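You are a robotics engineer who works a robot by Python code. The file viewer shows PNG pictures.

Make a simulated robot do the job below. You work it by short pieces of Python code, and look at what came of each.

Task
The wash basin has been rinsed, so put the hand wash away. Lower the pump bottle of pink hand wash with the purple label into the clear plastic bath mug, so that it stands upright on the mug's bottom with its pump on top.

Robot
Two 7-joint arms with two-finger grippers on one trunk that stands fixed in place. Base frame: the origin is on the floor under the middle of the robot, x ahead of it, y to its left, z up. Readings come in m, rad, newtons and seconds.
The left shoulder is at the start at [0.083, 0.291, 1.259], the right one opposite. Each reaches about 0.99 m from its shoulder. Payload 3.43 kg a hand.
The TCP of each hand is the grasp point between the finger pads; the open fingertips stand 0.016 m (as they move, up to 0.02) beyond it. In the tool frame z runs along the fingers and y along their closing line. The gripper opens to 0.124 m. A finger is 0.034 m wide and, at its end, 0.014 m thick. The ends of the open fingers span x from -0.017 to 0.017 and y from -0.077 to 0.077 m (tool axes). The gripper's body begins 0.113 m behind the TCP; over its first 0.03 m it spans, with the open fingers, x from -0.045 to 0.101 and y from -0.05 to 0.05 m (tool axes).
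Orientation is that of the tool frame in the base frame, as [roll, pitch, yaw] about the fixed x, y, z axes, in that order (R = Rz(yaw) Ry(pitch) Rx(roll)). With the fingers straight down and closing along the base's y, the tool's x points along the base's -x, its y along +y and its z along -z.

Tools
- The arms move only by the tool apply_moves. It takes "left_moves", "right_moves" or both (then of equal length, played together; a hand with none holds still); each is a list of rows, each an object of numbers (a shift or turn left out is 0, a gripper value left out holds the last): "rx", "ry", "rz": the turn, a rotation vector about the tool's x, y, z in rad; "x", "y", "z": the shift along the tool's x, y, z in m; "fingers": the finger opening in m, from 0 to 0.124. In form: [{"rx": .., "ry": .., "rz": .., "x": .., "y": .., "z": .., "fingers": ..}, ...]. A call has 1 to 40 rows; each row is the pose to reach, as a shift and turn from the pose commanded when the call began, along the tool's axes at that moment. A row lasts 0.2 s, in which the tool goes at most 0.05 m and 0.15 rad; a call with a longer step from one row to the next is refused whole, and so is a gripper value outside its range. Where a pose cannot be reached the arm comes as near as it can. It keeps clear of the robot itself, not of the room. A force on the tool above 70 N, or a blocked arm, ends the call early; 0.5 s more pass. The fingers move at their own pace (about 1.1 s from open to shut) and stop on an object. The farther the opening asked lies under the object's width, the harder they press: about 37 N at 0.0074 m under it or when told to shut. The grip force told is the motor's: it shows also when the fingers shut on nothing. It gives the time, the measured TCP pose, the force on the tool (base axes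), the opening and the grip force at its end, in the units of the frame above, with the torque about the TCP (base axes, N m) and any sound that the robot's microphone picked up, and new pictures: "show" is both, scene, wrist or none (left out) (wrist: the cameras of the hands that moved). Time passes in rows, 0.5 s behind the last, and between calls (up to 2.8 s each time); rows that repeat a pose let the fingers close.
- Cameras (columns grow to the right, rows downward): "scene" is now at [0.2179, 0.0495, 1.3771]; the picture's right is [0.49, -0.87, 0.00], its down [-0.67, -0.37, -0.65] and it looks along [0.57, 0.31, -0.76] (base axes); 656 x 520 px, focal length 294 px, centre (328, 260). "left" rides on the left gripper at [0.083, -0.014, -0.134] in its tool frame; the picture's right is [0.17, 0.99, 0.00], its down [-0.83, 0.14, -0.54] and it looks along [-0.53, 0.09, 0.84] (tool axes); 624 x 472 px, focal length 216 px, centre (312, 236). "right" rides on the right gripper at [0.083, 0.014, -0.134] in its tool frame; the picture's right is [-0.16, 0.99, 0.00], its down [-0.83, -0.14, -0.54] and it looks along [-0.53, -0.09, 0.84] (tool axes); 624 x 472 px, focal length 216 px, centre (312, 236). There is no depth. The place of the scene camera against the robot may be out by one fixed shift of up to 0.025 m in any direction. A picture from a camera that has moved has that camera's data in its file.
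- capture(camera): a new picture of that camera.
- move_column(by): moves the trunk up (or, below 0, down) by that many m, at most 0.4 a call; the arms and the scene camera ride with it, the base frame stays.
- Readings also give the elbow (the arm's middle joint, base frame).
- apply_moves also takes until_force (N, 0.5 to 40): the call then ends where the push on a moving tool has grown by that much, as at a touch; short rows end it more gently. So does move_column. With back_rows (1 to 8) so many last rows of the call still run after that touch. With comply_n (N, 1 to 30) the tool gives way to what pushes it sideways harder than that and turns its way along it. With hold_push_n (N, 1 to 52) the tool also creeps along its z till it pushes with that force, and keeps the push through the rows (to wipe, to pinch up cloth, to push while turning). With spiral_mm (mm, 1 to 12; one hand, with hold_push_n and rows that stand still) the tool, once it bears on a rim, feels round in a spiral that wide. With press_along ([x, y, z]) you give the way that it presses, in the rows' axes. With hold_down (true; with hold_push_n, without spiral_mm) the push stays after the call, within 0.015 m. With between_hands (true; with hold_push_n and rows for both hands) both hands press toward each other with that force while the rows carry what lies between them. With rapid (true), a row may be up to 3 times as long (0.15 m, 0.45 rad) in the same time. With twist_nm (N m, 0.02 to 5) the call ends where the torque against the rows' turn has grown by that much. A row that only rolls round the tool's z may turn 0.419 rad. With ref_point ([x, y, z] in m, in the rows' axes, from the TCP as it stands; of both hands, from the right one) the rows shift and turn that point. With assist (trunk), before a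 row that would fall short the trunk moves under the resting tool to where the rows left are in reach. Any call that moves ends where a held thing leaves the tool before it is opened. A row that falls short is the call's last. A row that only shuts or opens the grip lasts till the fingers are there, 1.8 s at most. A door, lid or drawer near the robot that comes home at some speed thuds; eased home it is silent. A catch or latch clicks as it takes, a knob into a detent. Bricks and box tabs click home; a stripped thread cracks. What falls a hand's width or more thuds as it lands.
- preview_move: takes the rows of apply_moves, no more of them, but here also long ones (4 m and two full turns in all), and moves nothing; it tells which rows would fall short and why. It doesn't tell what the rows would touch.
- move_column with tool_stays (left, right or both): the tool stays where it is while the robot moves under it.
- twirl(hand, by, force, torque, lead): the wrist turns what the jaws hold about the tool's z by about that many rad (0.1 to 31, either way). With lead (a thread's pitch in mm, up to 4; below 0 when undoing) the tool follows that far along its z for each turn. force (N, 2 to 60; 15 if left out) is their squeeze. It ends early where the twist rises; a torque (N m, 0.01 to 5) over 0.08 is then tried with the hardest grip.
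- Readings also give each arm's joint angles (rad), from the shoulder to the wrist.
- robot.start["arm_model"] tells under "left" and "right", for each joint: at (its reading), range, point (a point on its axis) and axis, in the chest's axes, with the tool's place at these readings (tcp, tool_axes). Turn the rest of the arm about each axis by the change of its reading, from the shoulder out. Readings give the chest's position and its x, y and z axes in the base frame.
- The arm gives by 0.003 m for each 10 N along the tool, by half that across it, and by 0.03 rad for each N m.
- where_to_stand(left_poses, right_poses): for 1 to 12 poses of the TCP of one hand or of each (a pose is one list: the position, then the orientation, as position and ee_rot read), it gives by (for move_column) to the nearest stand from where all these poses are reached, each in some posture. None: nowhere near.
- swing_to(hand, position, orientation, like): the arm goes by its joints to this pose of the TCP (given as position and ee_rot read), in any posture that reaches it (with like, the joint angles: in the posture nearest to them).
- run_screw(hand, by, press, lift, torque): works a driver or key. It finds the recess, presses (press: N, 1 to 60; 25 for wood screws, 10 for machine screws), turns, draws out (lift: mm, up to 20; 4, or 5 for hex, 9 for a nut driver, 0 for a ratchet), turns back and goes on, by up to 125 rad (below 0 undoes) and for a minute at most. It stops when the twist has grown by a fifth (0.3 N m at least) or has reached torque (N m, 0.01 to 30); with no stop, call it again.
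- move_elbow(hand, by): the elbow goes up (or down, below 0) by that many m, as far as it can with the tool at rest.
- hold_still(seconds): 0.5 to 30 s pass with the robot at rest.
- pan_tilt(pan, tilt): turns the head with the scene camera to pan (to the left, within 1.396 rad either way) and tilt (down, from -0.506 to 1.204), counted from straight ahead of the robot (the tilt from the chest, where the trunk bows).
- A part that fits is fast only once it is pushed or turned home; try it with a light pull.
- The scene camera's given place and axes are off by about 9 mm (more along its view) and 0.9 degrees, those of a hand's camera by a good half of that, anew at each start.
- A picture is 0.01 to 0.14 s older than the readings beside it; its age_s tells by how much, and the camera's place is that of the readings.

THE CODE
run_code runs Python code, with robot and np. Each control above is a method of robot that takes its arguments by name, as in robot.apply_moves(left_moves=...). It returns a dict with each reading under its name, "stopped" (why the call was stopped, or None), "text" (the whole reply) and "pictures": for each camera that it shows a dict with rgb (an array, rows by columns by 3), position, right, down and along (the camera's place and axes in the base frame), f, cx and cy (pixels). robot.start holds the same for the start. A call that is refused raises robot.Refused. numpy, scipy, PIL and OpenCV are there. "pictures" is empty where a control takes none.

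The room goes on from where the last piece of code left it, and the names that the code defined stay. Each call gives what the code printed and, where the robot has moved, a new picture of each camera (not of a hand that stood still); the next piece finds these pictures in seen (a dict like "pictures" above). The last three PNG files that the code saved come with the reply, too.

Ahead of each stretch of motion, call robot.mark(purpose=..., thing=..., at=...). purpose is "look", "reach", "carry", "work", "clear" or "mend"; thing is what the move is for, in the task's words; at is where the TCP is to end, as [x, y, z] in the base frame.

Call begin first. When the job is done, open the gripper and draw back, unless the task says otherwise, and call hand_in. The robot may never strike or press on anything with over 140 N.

Request:
begin()

```text
The code runs in /workdir/runs/start0.
time: 0.0
left_position: [0.4797, 0.3464, 1.1312]
left_ee_rot: [-3.14, 0.001, -3.14]
left_force: [0.6, 0.0, -0.2]
left_torque: [0.03, -0.01, 0.0]
left_grip_width: 0.1241
left_gripper_force: 0.1
left_joint angles: [0.01, 2.44, 0.703, 2.084, -1.148, 0.614, 2.74]
left_elbow: [0.2555, 0.523, 1.5141]
right_position: [0.5104, -0.0438, 1.1364]
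right_ee_rot: [3.141, 0.002, 3.142]
right_force: [-0.2, -0.7, 0.3]
right_torque: [-0.01, 0.0, -0.01]
right_grip_width: 0.1242
right_gripper_force: 0.0
right_joint angles: [2.946, 0.059, -2.122, 1.752, -0.927, 0.752, -3.011]
right_elbow: [0.3515, -0.2887, 1.539]
trunk travel left (down, up): [-0.416, 0.175]
chest position: [0.0659, 0.0002, 1.2702]
chest axes: [[0.8667, 0.0003, -0.4988], [-0.0004, 1.0, 0.0], [0.4988, 0.0002, 0.8667]]
head pan, tilt: [0.508, 0.867]
at 0 s; pictures: scene, right, left
```

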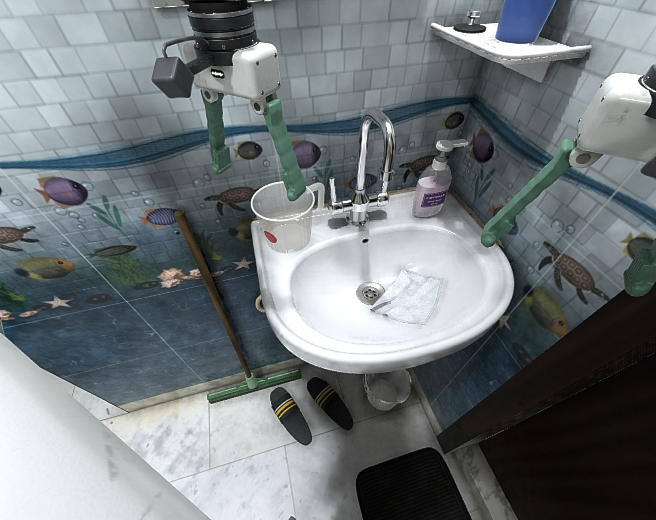

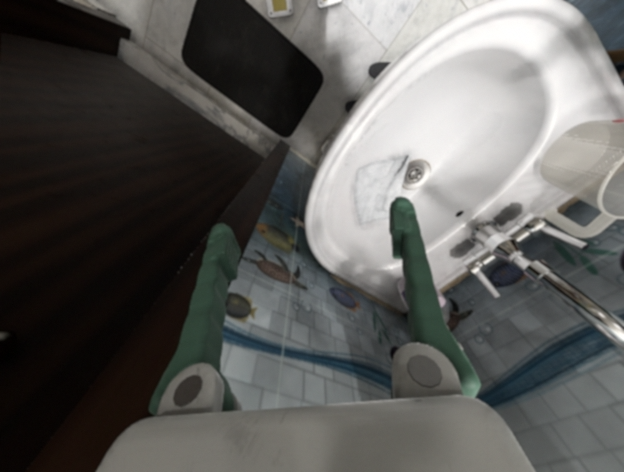

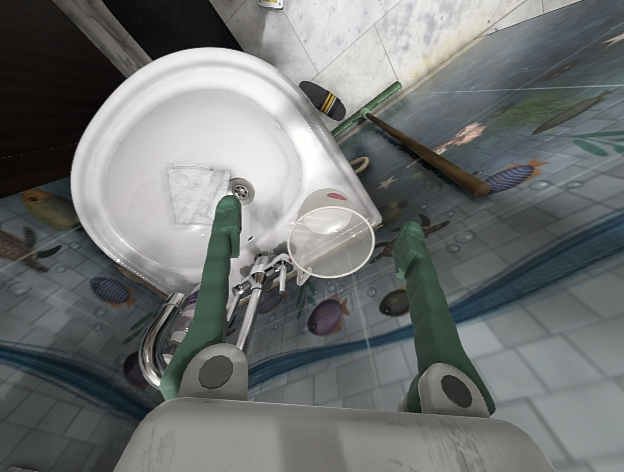

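```python
from PIL import Image
import json
S=robot.start
print(S.keys())
P0=S['pictures']
for k,p in P0.items():
    print(k,{a:(np.round(b,4).tolist() if a!='rgb' else b.shape) for a,b in p.items()})
print(S['arm_model'])
def crop(p,box,sc,name):
    im=Image.fromarray(p['rgb']).crop(box); im=im.resize((im.width*sc,im.height*sc),Image.LANCZOS); im.save(name)
crop(P0['scene'],(390,120,490,240),8,'a.png')
crop(P0['scene'],(230,160,350,270),8,'b.png')
crop(P0['left'],(130,170,400,400),4,'c.png')
```

```text
dict_keys(['stopped', 'text', 'time', 'left_position', 'left_ee_rot', 'left_force', 'left_torque', 'left_grip_width', 'left_gripper_force', 'left_joint angles', 'left_elbow', 'right_position', 'right_ee_rot', 'right_force', 'right_torque', 'right_grip_width', 'right_gripper_force', 'right_joint angles', 'right_elbow', 'trunk travel left (down, up)', 'chest position', 'chest axes', 'head pan, tilt', 'pictures', 'arm_model'])
scene {'position': [0.2179, 0.0495, 1.3771], 'right': [0.4861, -0.8739, 0.0], 'down': [-0.6664, -0.3707, -0.647], 'along': [0.5654, 0.3145, -0.7625], 'f': 294.0, 'cx': 328.0, 'cy': 260.0, 'age_s': 0.107, 'rgb': (520, 656, 3)}
right {'position': [0.4284, -0.0293, 1.271], 'right': [0.1657, 0.9862, -0.0001], 'down': [0.8297, -0.1393, 0.5406], 'along': [0.5332, -0.0897, -0.8413], 'f': 216.3, 'cx': 312.0, 'cy': 236.0, 'age_s': 0.099, 'rgb': (472, 624, 3)}
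left {'position': [0.397, 0.3319, 1.2666], 'right': [-0.1674, 0.9859, 0.001], 'down': [0.8297, 0.1403, 0.5402], 'along': [0.5325, 0.0913, -0.8415], 'f': 216.3, 'cx': 312.0, 'cy': 236.0, 'age_s': 0.092, 'rgb': (472, 624, 3)}
{'left': {'at': [0.01065, 2.43997, 0.70389, 2.08357, -1.1493, 0.61366, 2.74034], 'range': [[-1.15192, 2.96706], [-0.40143, 2.56563], [-2.56563, 2.56563], [0.03491, 2.51327], [-1.46608, 1.46608], [-2.00713, 2.00713], [-3.00197, 3.00197]], 'point': [[0.02, 0.2161, 0.0], [0.02, 0.291, 0.0], [0.0191, 0.3655, 0.0882], [0.0412, 0.5235, 0.3076], [0.2356, 0.3283, 0.3346], [0.3052, 0.3464, 0.299], [0.3326, 0.3464, 0.2513]], 'axis': [[0.0, -1.0, 0.0], [0.9999, 0.0, 0.0106], [0.0081, -0.6455, -0.7637], [0.6524, 0.5822, -0.4852], [-0.3647, -0.32, -0.8744], [-0.3393, 0.9202, -0.1952], [-0.4989, -0.0001, 0.8667]], 'slides': [False, False, False, False, False, False, False], 'tcp': [0.4274, 0.3464, 0.0867], 'tool_axes': [[-0.8667, -0.001, -0.4989], [-0.0009, 1.0, -0.0004], [0.4989, 0.0001, -0.8667]]}, 'right': {'at': [2.94664, 0.05847, -2.12302, 1.75266, -0.92625, 0.75276, -3.00999], 'range': [[-1.15192, 2.96706], [-0.40143, 2.56563], [-2.56563, 2.56563], [0.03491, 2.51327], [-1.46608, 1.46608], [-2.00713, 2.00713], [-3.00197, 3.00197]], 'point': [[0.02, -0.216, 0.0], [0.02, -0.291, 0.0], [0.0423, -0.2977, 0.1131], [0.1112, -0.2862, 0.3752], [0.2525, -0.0504, 0.3429], [0.3289, -0.0432, 0.3193], [0.3564, -0.0432, 0.2717]], 'axis': [[0.0, -1.0, 0.0], [0.9811, 0.0, -0.1937], [0.1933, -0.0585, 0.9794], [-0.8293, 0.5237, 0.195], [0.2849, 0.0961, 0.9537], [-0.114, 0.9913, -0.0658], [0.4998, 0.0, -0.8662]], 'slides': [False, False, False, False, False, False, False], 'tcp': [0.4514, -0.0432, 0.1071], 'tool_axes': [[-0.8662, -0.0004, -0.4998], [-0.0004, 1.0, -0.0002], [0.4998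, 0.0, -0.8662]]}}
at 0 s; pictures: a.png, b.png, c.png
```

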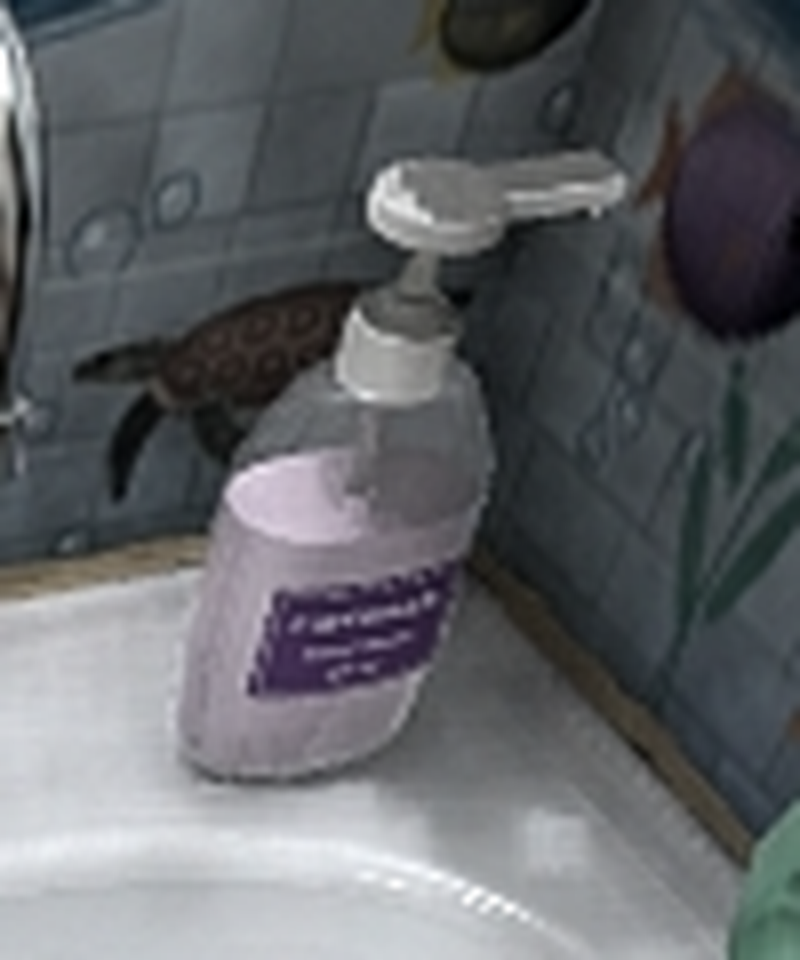

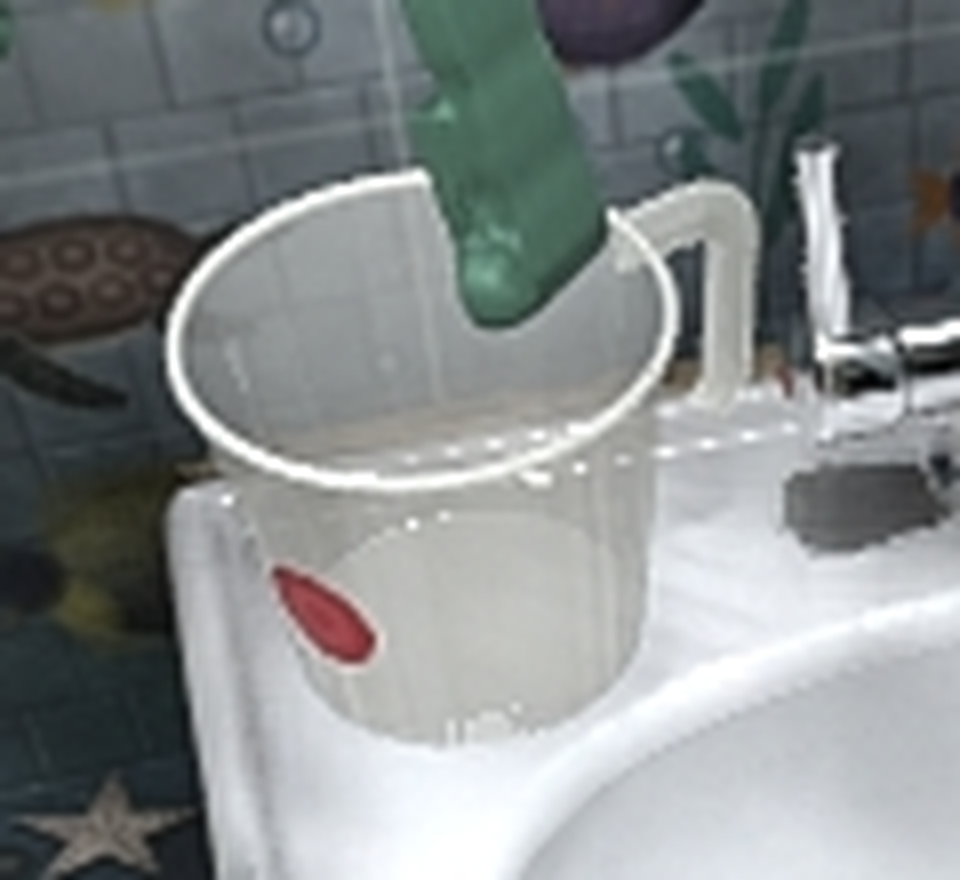

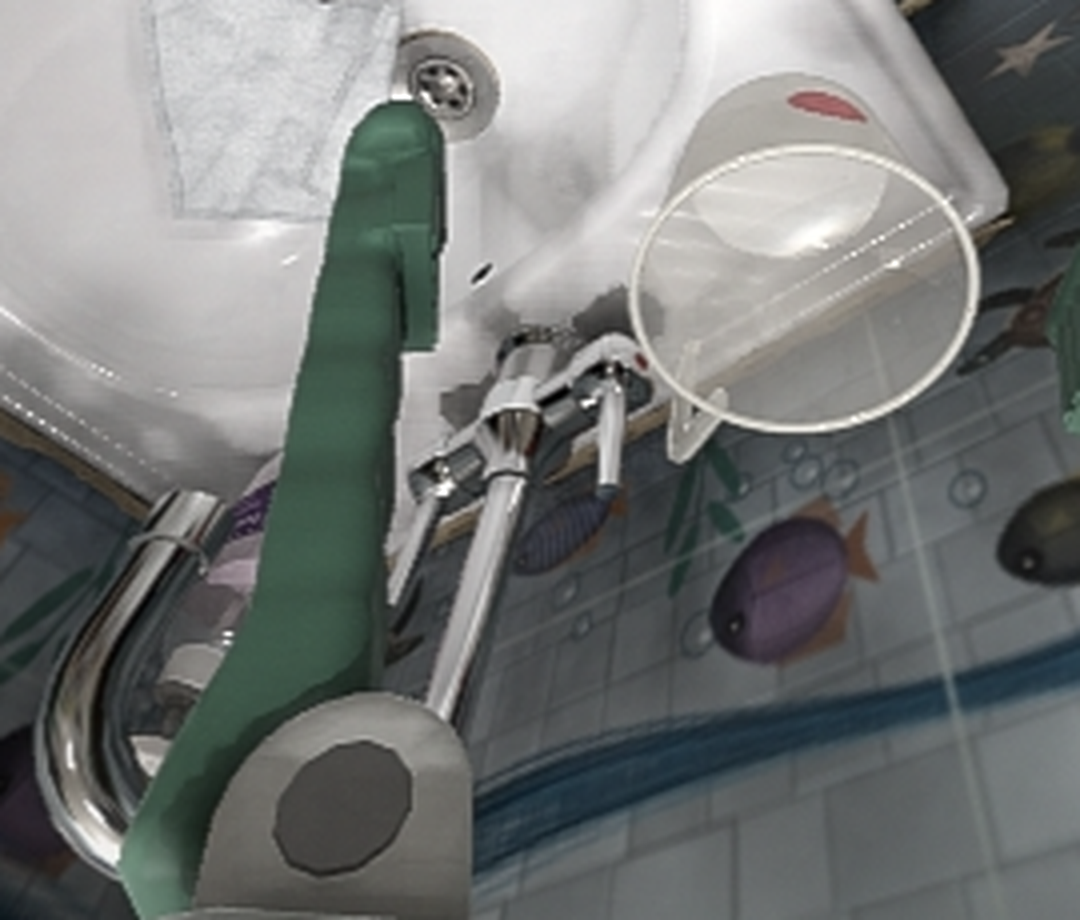

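```python
crop(P0['scene'],(140,0,656,400),3,'a.png')
crop(P0['right'],(290,60,624,400),4,'b.png')
crop(P0['left'],(50,30,430,420),3,'c.png')
```

```text
at 0 s; pictures: a.png, b.png, c.png
```

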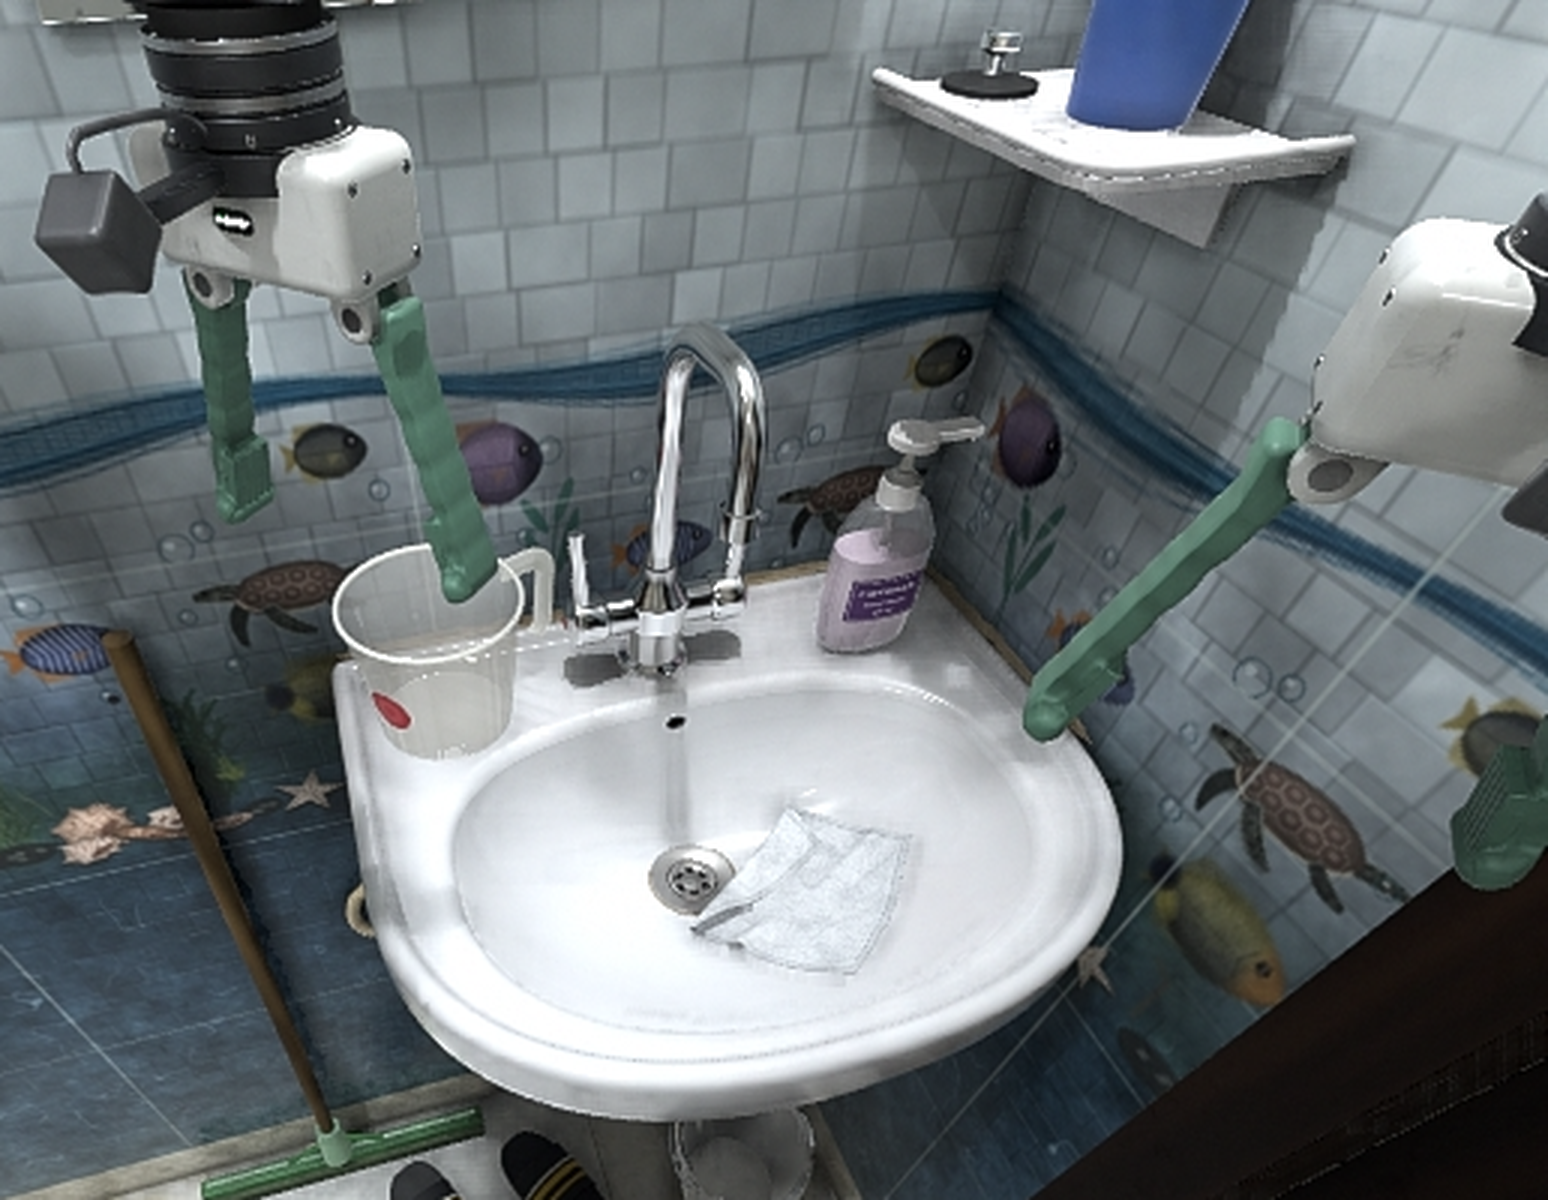

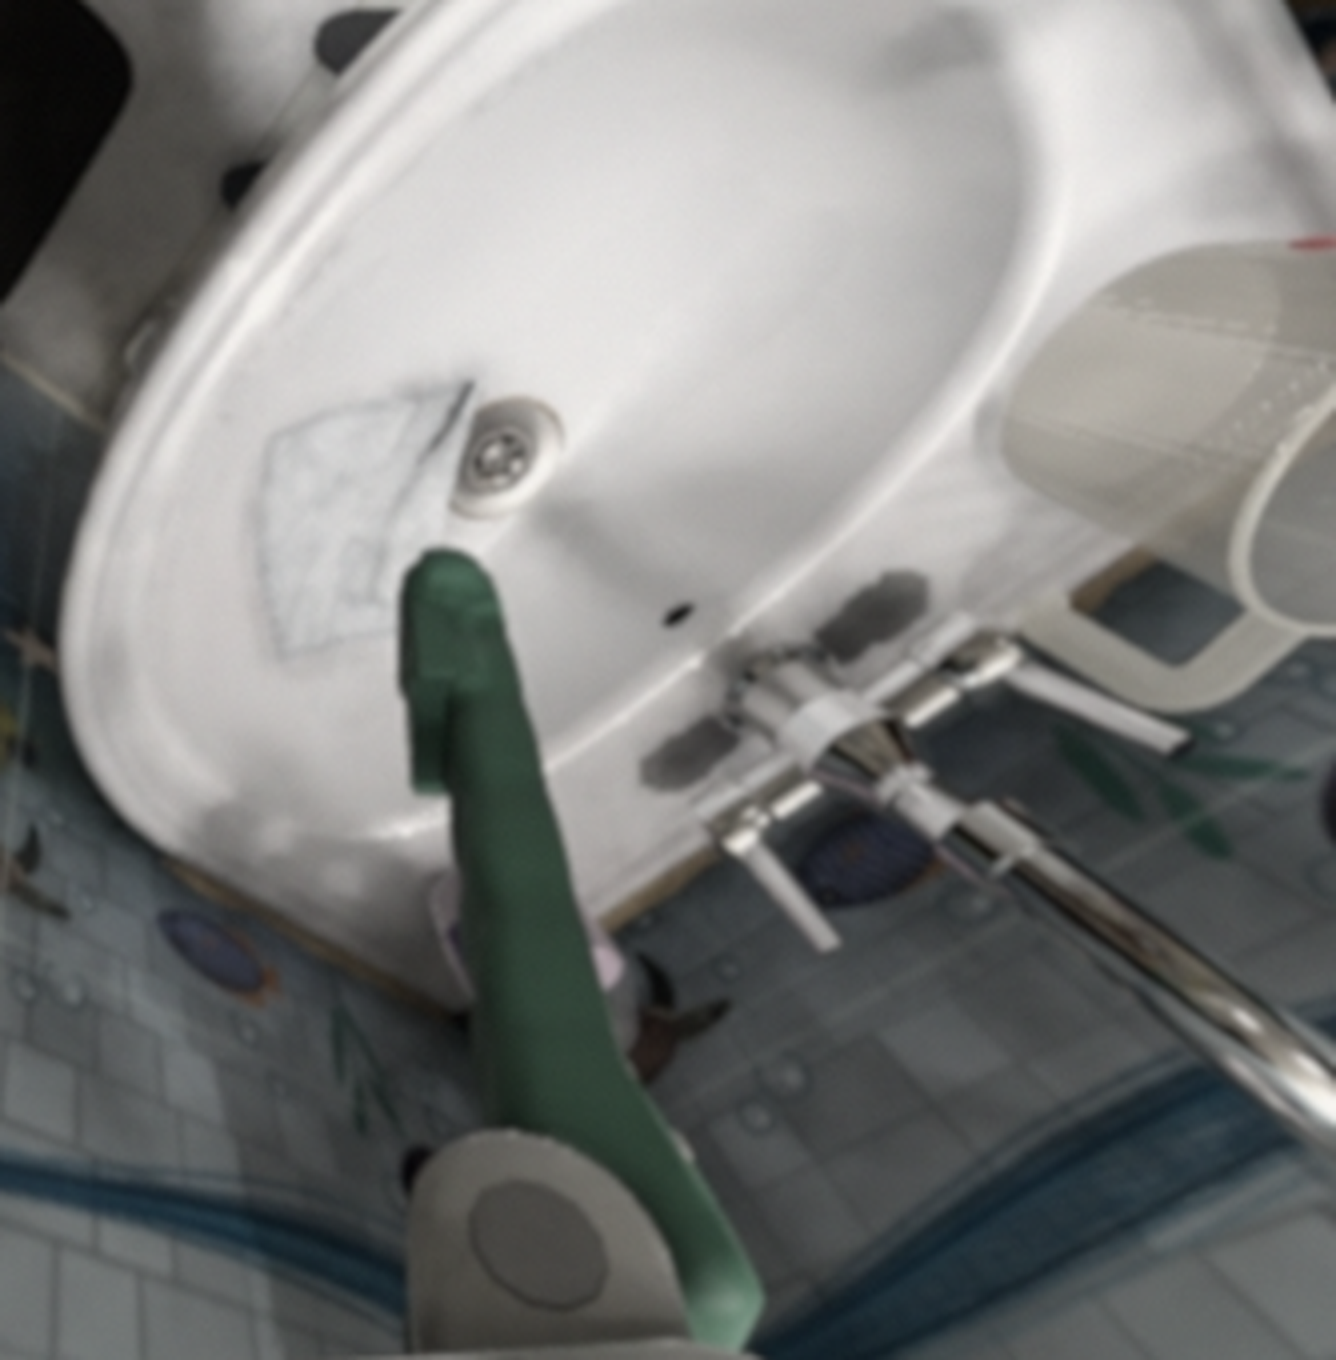

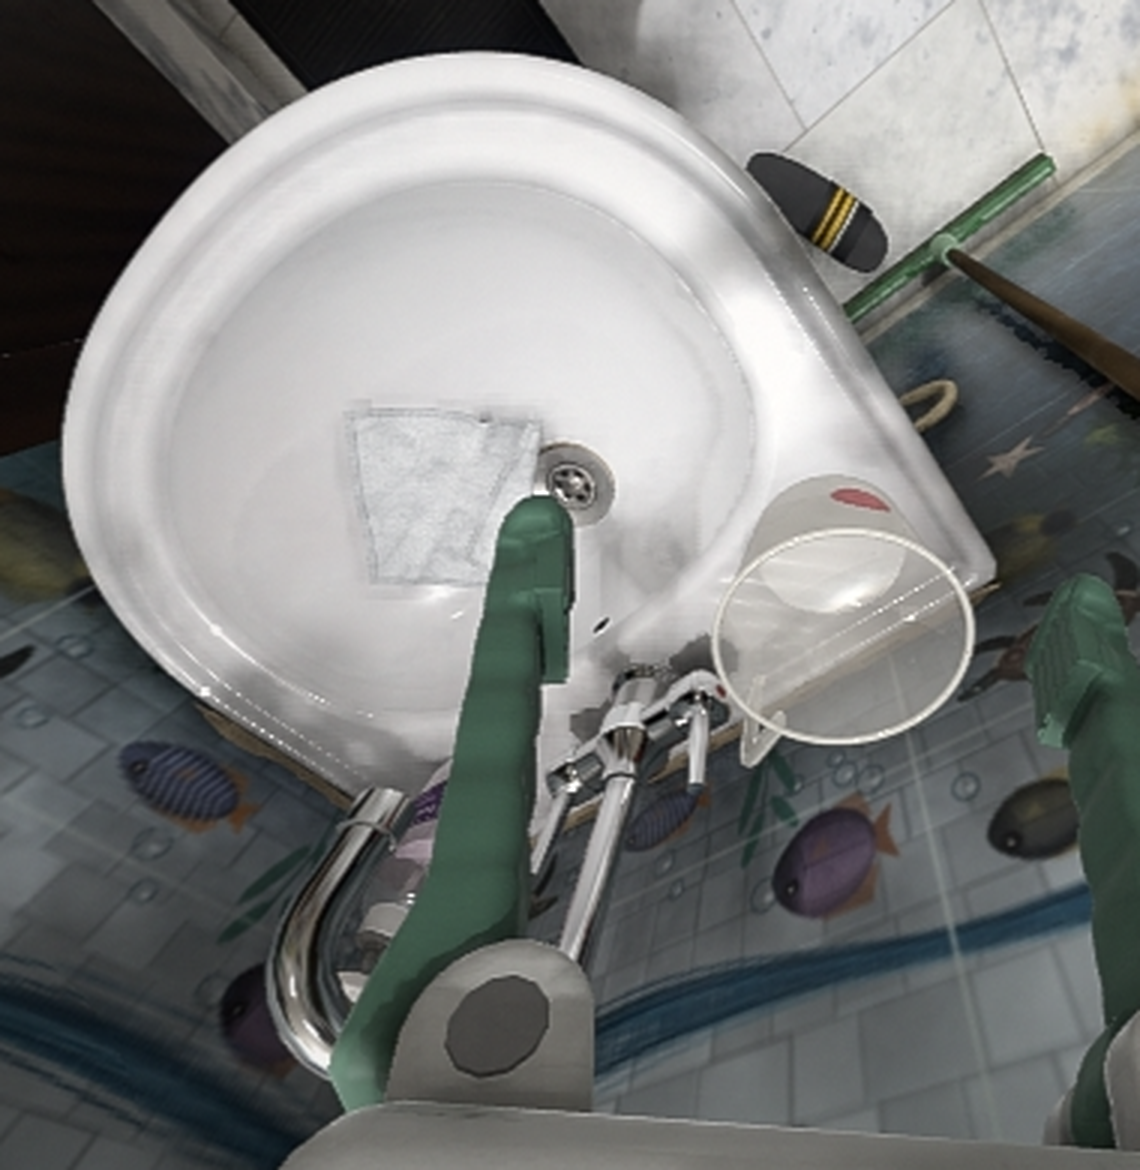

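```python
from scipy.spatial.transform import Rotation as Ro
from scipy.optimize import least_squares
A=np.array
def ray(p,uv):
    d=A(p['along'])+A(p['right'])*(uv[0]-p['cx'])/p['f']+A(p['down'])*(uv[1]-p['cy'])/p['f']
    return A(p['position']),d/np.linalg.norm(d)
def proj(p,X):
    d=A(X)-A(p['position']); z=d@A(p['along'])
    return np.stack([p['cx']+p['f']*(d@A(p['right']))/z,p['cy']+p['f']*(d@A(p['down']))/z],-1)
def tri(obs):
    M=np.zeros((3,3));b=np.zeros(3)
    for p,uv in obs:
        o,d=ray(p,uv);Q=np.eye(3)-np.outer(d,d);M+=Q;b+=Q@o
    X=np.linalg.solve(M,b)
    return X,[np.round(proj(p,X)-A(uv),1).tolist() for p,uv in obs]
def onz(p,uv,z):
    o,d=ray(p,uv);return o+d*(z-o[2])/d[2]
s=lambda u,v:('scene',(140+u/3,v/3)); l=lambda u,v:('left',(50+u/3,30+v/3)); r=lambda u,v:('right',(290+u/4,60+v/4))
L={'drain':[s(688,880),l(572,484),r(499,459)],
'overflow':[s(676,722),l(601,625),r(678,614)],
'lever':[s(576,537),l(696,789),r(1184,742)],
'pfish':[s(527,458),l(789,884)],
'dfish':[s(351,446),l(1011,838)],
'star':[s(311,791),l(1011,460)],
'c1':[s(912,836),l(373,581),r(284,657)],
'c2':[s(855,974),l(352,411),r(270,440)],
'c3':[s(695,931),l(541,421),r(472,382)],
'red':[s(391,710),l(860,499)],
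'mop':[s(333,1140),l(946,252)],
'star2':[s(1092,966),r(32,648)],
'collar':[s(899,492),l(385,922)],
'spout':[s(738,535),l(380,800)],
}
for k,o in L.items():
    X,e=tri([(P0[c],uv) for c,uv in o]);print(k,X.round(3),e)
for h in['left','right']:
    R=Ro.from_euler('xyz',S[h+'_ee_rot']).as_matrix()
    for y in(-.069,.069):
        X=A(S[h+'_position'])+R@A([0,y,.016]);print(h,y,(proj(P0['scene'],X)-[140,0])*3,proj(P0[h],X))
```

```text
drain [0.628 0.179 0.75 ] [[-7.7, -0.5], [-4.1, 1.5], [-4.4, 1.7]]
overflow [0.686 0.23  0.865] [[-8.7, -0.2], [-5.0, 1.4], [-5.7, 2.4]]
lever [0.675 0.318 1.018] [[-9.7, -0.8], [-7.0, 0.3], [-9.9, 4.0]]
pfish [0.782 0.399 0.997] [[-0.4, 1.3], [-0.3, 1.7]]
dfish [0.711 0.526 1.004] [[-1.8, 2.8], [-1.4, 4.1]]
star [0.568 0.55  0.706] [[-6.3, 1.6], [-6.1, 4.2]]
c1 [0.714 0.033 0.806] [[-10.3, -0.2], [-4.7, 1.1], [-5.2, 2.5]]
c2 [0.58  0.035 0.795] [[-10.7, -0.3], [-5.5, 2.0], [-5.4, 2.1]]
c3 [0.578 0.156 0.759] [[-9.7, -0.2], [-5.4, 2.2], [-5.1, 2.2]]
red [0.546 0.392 0.912] [[-5.8, 3.0], [-5.5, 6.1]]
mop [ 0.438  0.617 -0.072] [[-4.1, 1.2], [-3.1, 2.5]]
star2 [ 0.649 -0.11   0.845] [[-4.8, -5.1], [-5.2, -2.1]]
collar [0.878 0.121 0.995] [[-0.8, 2.1], [-0.8, 2.4]]
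spout [0.668 0.182 1.059] [[-1.5, 3.3], [-1.9, 4.6]]
left -0.069 [412.95811389 591.47025172] [223.92318174 209.15540774]
left 0.069 [197.10780515 512.22760172] [394.50538295 234.07283794]
right -0.069 [1371.77744273  869.0432262 ] [228.47602668 233.90856971]
right 0.069 [971.78863996 730.43653672] [400.03634889 208.62359447]
at 0 s; pictures: none, as the robot has not moved
```

```python
from PIL import ImageDraw
def tiles(items,name,half=20,sc=10,cols=4):
    n=len(items);W=2*half*sc
    out=Image.new('RGB',(W*min(cols,n),W*((n+cols-1)//cols)))
    for i,(p,uv) in enumerate(items):
        u0,v0=int(round(uv[0]))-half,int(round(uv[1]))-half
        im=Image.fromarray(p['rgb']).crop((u0,v0,u0+2*half,v0+2*half)).resize((W,W),Image.BICUBIC)
        d=ImageDraw.Draw(im);x,y=(uv[0]-u0)*sc,(uv[1]-v0)*sc
        d.line([x-6,y,x+6,y],fill='red');d.line([x,y-6,x,y+6],fill='red');d.text((3,3),f"{i}: {uv[0]:.1f},{uv[1]:.1f}",fill='yellow')
        out.paste(im,((i%cols)*W,(i//cols)*W))
    out.save(name)
tiles([(P0['scene'],(292,196)),(P0['scene'],(218,170)),(P0['scene'],(488,241)),(P0['scene'],(634,289)),(P0['left'],(228,204)),(P0['left'],(410,231)),(P0['right'],(223,232)),(P0['right'],(402,206))],'a.png')
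crop(P0['scene'],(140,30,320,210),7,'b.png')
crop(P0['scene'],(470,50,656,310),5,'c.png')
```

```text
at 0 s; pictures: a.png, b.png, c.png
```

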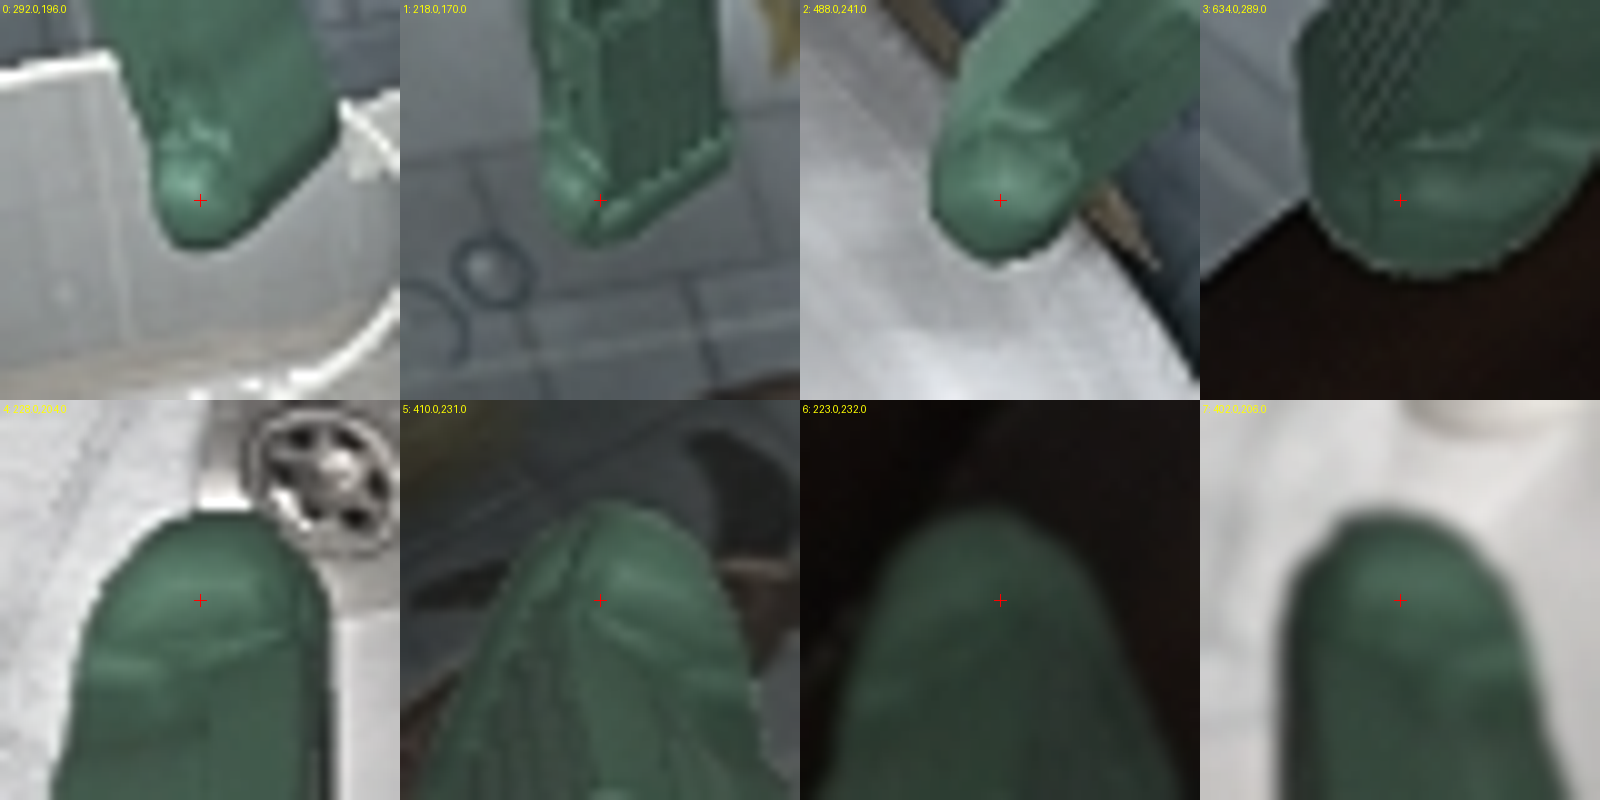

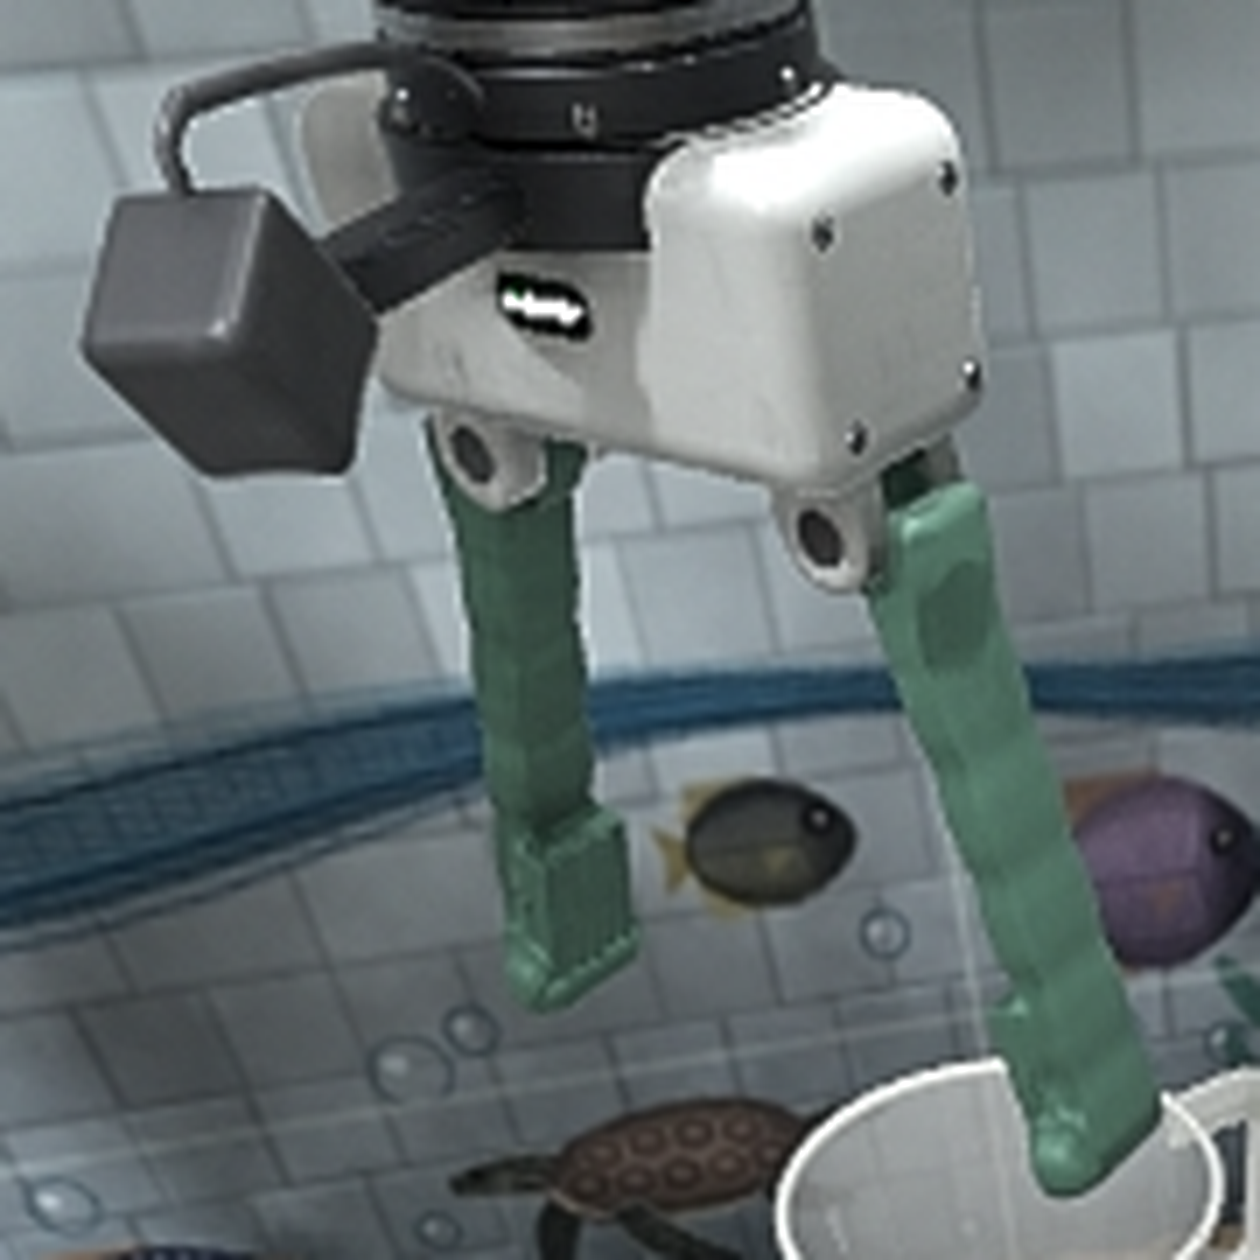

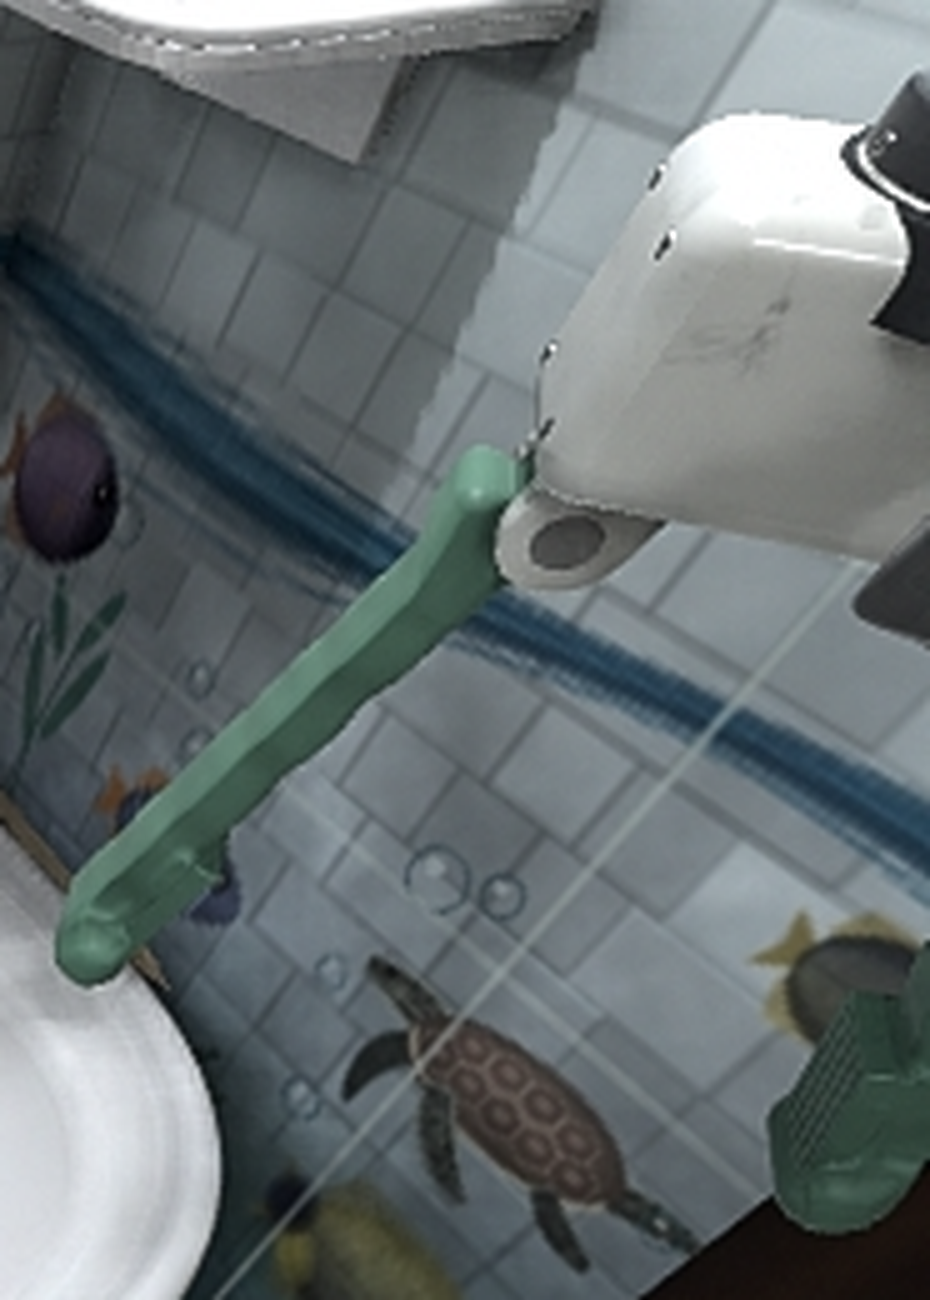

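```python
def pose(S,h): return A(S[h+'_position']),Ro.from_euler('xyz',S[h+'_ee_rot']).as_matrix()
def corr(p,c):
    R=np.stack([p['right'],p['down'],p['along']],1)
    R2=R@Ro.from_rotvec(c[3:6]).as_matrix()
    q=dict(p);q['position']=A(p['position'])+R@c[:3];q['right'],q['down'],q['along']=R2.T
    return q
V={'scene':('scene',P0['scene']),'left':('left',P0['left']),'right':('right',P0['right'])}
TO=[('scene','left',0,-1,(292,195.8)),('scene','left',0,1,(216.8,169.5)),('scene','right',0,1,(488.2,240.3)),('scene','right',0,-1,(636,285.5)),
('left','left',0,-1,(228.3,205.5)),('left','left',0,1,(411,232)),('right','right',0,-1,(221.5,233)),('right','right',0,1,(401.7,207.3)),
('scene','left',1,1,(207.1,94.6)),('scene','left',1,-1,(256.9,106.9)),('scene','right',1,1,(583.2,158.4)),
('left','left',1,-1,(216,372)),('left','left',1,1,(457,391)),('right','right',1,1,(424.5,371)),('right','right',1,-1,(188,390))]
LL={k:v for k,v in L.items() if k not in('spout',)}
def ba(LL,verbose=True):
    ks=list(LL);X0=A([tri([(V[c][1],uv) for c,uv in LL[k]])[0] for k in ks])
    def un(x):
        C={'scene':x[:6],'left':x[6:12],'right':x[12:18]}
        return C,{n:corr(p,C[c]) for n,(c,p) in V.items()},x[18:24].reshape(2,3),x[24:].reshape(-1,3)
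    def f(x):
        C,Q,T,X=un(x);e=[]
        for k,Xk in zip(ks,X):
            for c,uv in LL[k]: e+=list((proj(Q[c],Xk)-uv)/.7)
        for c,h,i,sg,uv in TO:
            t,R=pose(S,h);e+=list((proj(Q[c],t+R@(T[i]*[1,sg,1]))-uv)/1.2)
        e+=list(C['scene']/[.016,.016,.018,.012,.012,.012])
        for h in('left','right'):e+=list(C[h]/[.004,.004,.005,.007,.007,.007])
        e+=list((T[0]-[.010,.0695,.009])/.001)
        return A(e)
    x0=np.r_[np.zeros(18),.01,.069,.009,.02,.045,-.1,X0.ravel()]
    o=least_squares(f,x0,loss='soft_l1',x_scale=.01);C,Q,T,X=un(o.x)
    if verbose:
        print({k:v.round(4).tolist() for k,v in C.items()},T.round(4),o.cost)
        for k,Xk in zip(ks,X):print(k,Xk.round(4),[(proj(Q[c],Xk)-uv).round(1).tolist() for c,uv in LL[k]])
        print([ (proj(Q[c],pose(S,h)[0]+pose(S,h)[1]@(T[i]*[1,sg,1]))-uv).round(1).tolist() for c,h,i,sg,uv in TO])
    return C,Q,dict(zip(ks,X))
C,Q,X=ba(LL)
```

```text
{'scene': [-0.0209, 0.009, 0.0026, 0.0147, -0.0159, 0.007], 'left': [-0.0064, -0.0023, -0.0006, 0.0015, -0.0015, -0.0003], 'right': [0.001, -0.0033, -0.0035, 0.0029, -0.0033, 0.0026]} [[ 0.0097  0.0695  0.0089]
 [ 0.0133  0.0376 -0.1032]] 13.571303343160082
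drain [0.6154 0.1861 0.7624] [[1.7, 0.2], [0.3, 0.2], [0.3, -0.3]]
overflow [0.6718 0.2362 0.8735] [[0.3, 0.2], [0.1, 0.1], [0.2, 0.0]]
lever [0.6616 0.3213 1.0233] [[-0.4, -0.4], [-0.1, -0.9], [-0.0, 0.5]]
pfish [0.6948 0.3774 1.0518] [[0.2, -0.7], [0.1, -0.5]]
dfish [0.6103 0.4613 1.0785] [[0.0, -0.0], [0.0, -0.0]]
star [0.536  0.5286 0.7657] [[-0.6, 0.2], [-0.4, 0.3]]
c1 [0.6987 0.044  0.8166] [[-0.7, -0.1], [-0.1, -0.4], [-0.3, 0.6]]
c2 [0.5683 0.0453 0.8046] [[-0.3, -0.1], [-0.1, 0.2], [-0.3, -0.2]]
c3 [0.5663 0.1641 0.7696] [[-0.3, 0.3], [-0.2, 0.6], [0.0, -0.1]]
red [0.5157 0.3837 0.9529] [[-0.1, 0.1], [-0.1, 0.1]]
mop [0.4172 0.5867 0.0884] [[0.4, -0.1], [0.4, -0.2]]
star2 [ 0.7027 -0.1167  0.7456] [[-0.2, -0.2], [-0.4, -0.1]]
collar [0.8123 0.1408 1.0266] [[-0.1, 0.4], [-0.0, 0.3]]
[[0.4, -0.8], [0.9, -0.1], [0.4, -0.7], [0.4, 1.3], [0.6, -0.6], [-0.1, -0.1], [0.2, 0.6], [0.3, -0.9], [0.2, 0.9], [-0.6, -0.0], [-0.2, -0.1], [-0.2, 0.0], [-0.0, 0.3], [-0.1, -0.2], [0.1, 0.1]]
at 0 s; pictures: none, as the robot has not moved
```

```python
sb=lambda u,v:(230+u/8,160+v/8); lc=lambda u,v:(130+u/4,170+v/4)
rim={'scene':[sb(172,350),sb(200,270),sb(280,208),sb(400,178),sb(640,235),sb(672,310),sb(640,385),sb(550,450),sb(400,484),sb(280,465),sb(200,415)],
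'left':[lc(634,290),lc(680,195),lc(810,148),lc(930,190),lc(976,280),lc(930,385),lc(810,430),lc(690,400)],
'right':[r(1240,550)[1],r(1280,460)[1],r(1325,410)[1],r(1265,610)[1],r(1320,630)[1]]}
bot={'scene':[sb(310,680),sb(370,728),sb(450,745),sb(550,728),sb(620,675),sb(600,535),sb(500,511),sb(400,527),sb(335,570)],
'left':[lc(800,74),lc(740,92),lc(860,105),lc(885,180),lc(850,235),lc(780,256),lc(715,228)],
'right':[r(1001,440)[1],r(1030,365)[1],r(1100,295)[1],r(1180,252)[1]]}
def fitc(obs,x0):
    def f(x):
        e=[]
        for c,ps in obs.items():
            for uv in ps:
                e.append(np.linalg.norm(onz(Q[c],uv,x[2])[:2]-x[:2])-x[3])
        return A(e)
    o=least_squares(f,x0);return o.x,np.abs(o.fun).max()
print(fitc(rim,[.55,.37,1.02,.06]));print(fitc(bot,[.55,.37,.9,.05]))
import cv2
def plan(p,z,name,x=(.3,1.0),y=(-.25,.65),res=.0007):
    xs=np.arange(x[1],x[0],-res);ys=np.arange(y[1],y[0],-res)
    XX,YY=np.meshgrid(xs,ys,indexing='ij');uv=proj(p,np.stack([XX,YY,XX*0+z],-1)).astype(np.float32)-.5
    im=Image.fromarray(cv2.remap(p['rgb'],uv[...,0],uv[...,1],cv2.INTER_CUBIC));d=ImageDraw.Draw(im)
    st=.1 if x[1]-x[0]>.35 else .02
    for a in np.arange(np.ceil(x[0]/st)*st,x[1],st):d.line([0,(x[1]-a)/res,im.width,(x[1]-a)/res],fill=(255,255,0));d.text((2,(x[1]-a)/res),f"x{a:.2f}",fill='red')
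    for a in np.arange(np.ceil(y[0]/st)*st,y[1],st):d.line([(y[1]-a)/res,0,(y[1]-a)/res,im.height],fill=(255,255,0));d.text(((y[1]-a)/res,2),f"y{a:.2f}",fill='red')
    im.save(name)
plan(Q['scene'],.9,'a.png');plan(Q['left'],.9,'b.png');plan(Q['right'],.9,'c.png')
```

```text
(array([0.57259405, 0.38349284, 1.00705801, 0.06271174]), np.float64(0.001806161316332558))
(array([0.57212292, 0.38296431, 0.901011  , 0.04729008]), np.float64(0.002512804760417847))
at 0 s; pictures: a.png, b.png, c.png
```

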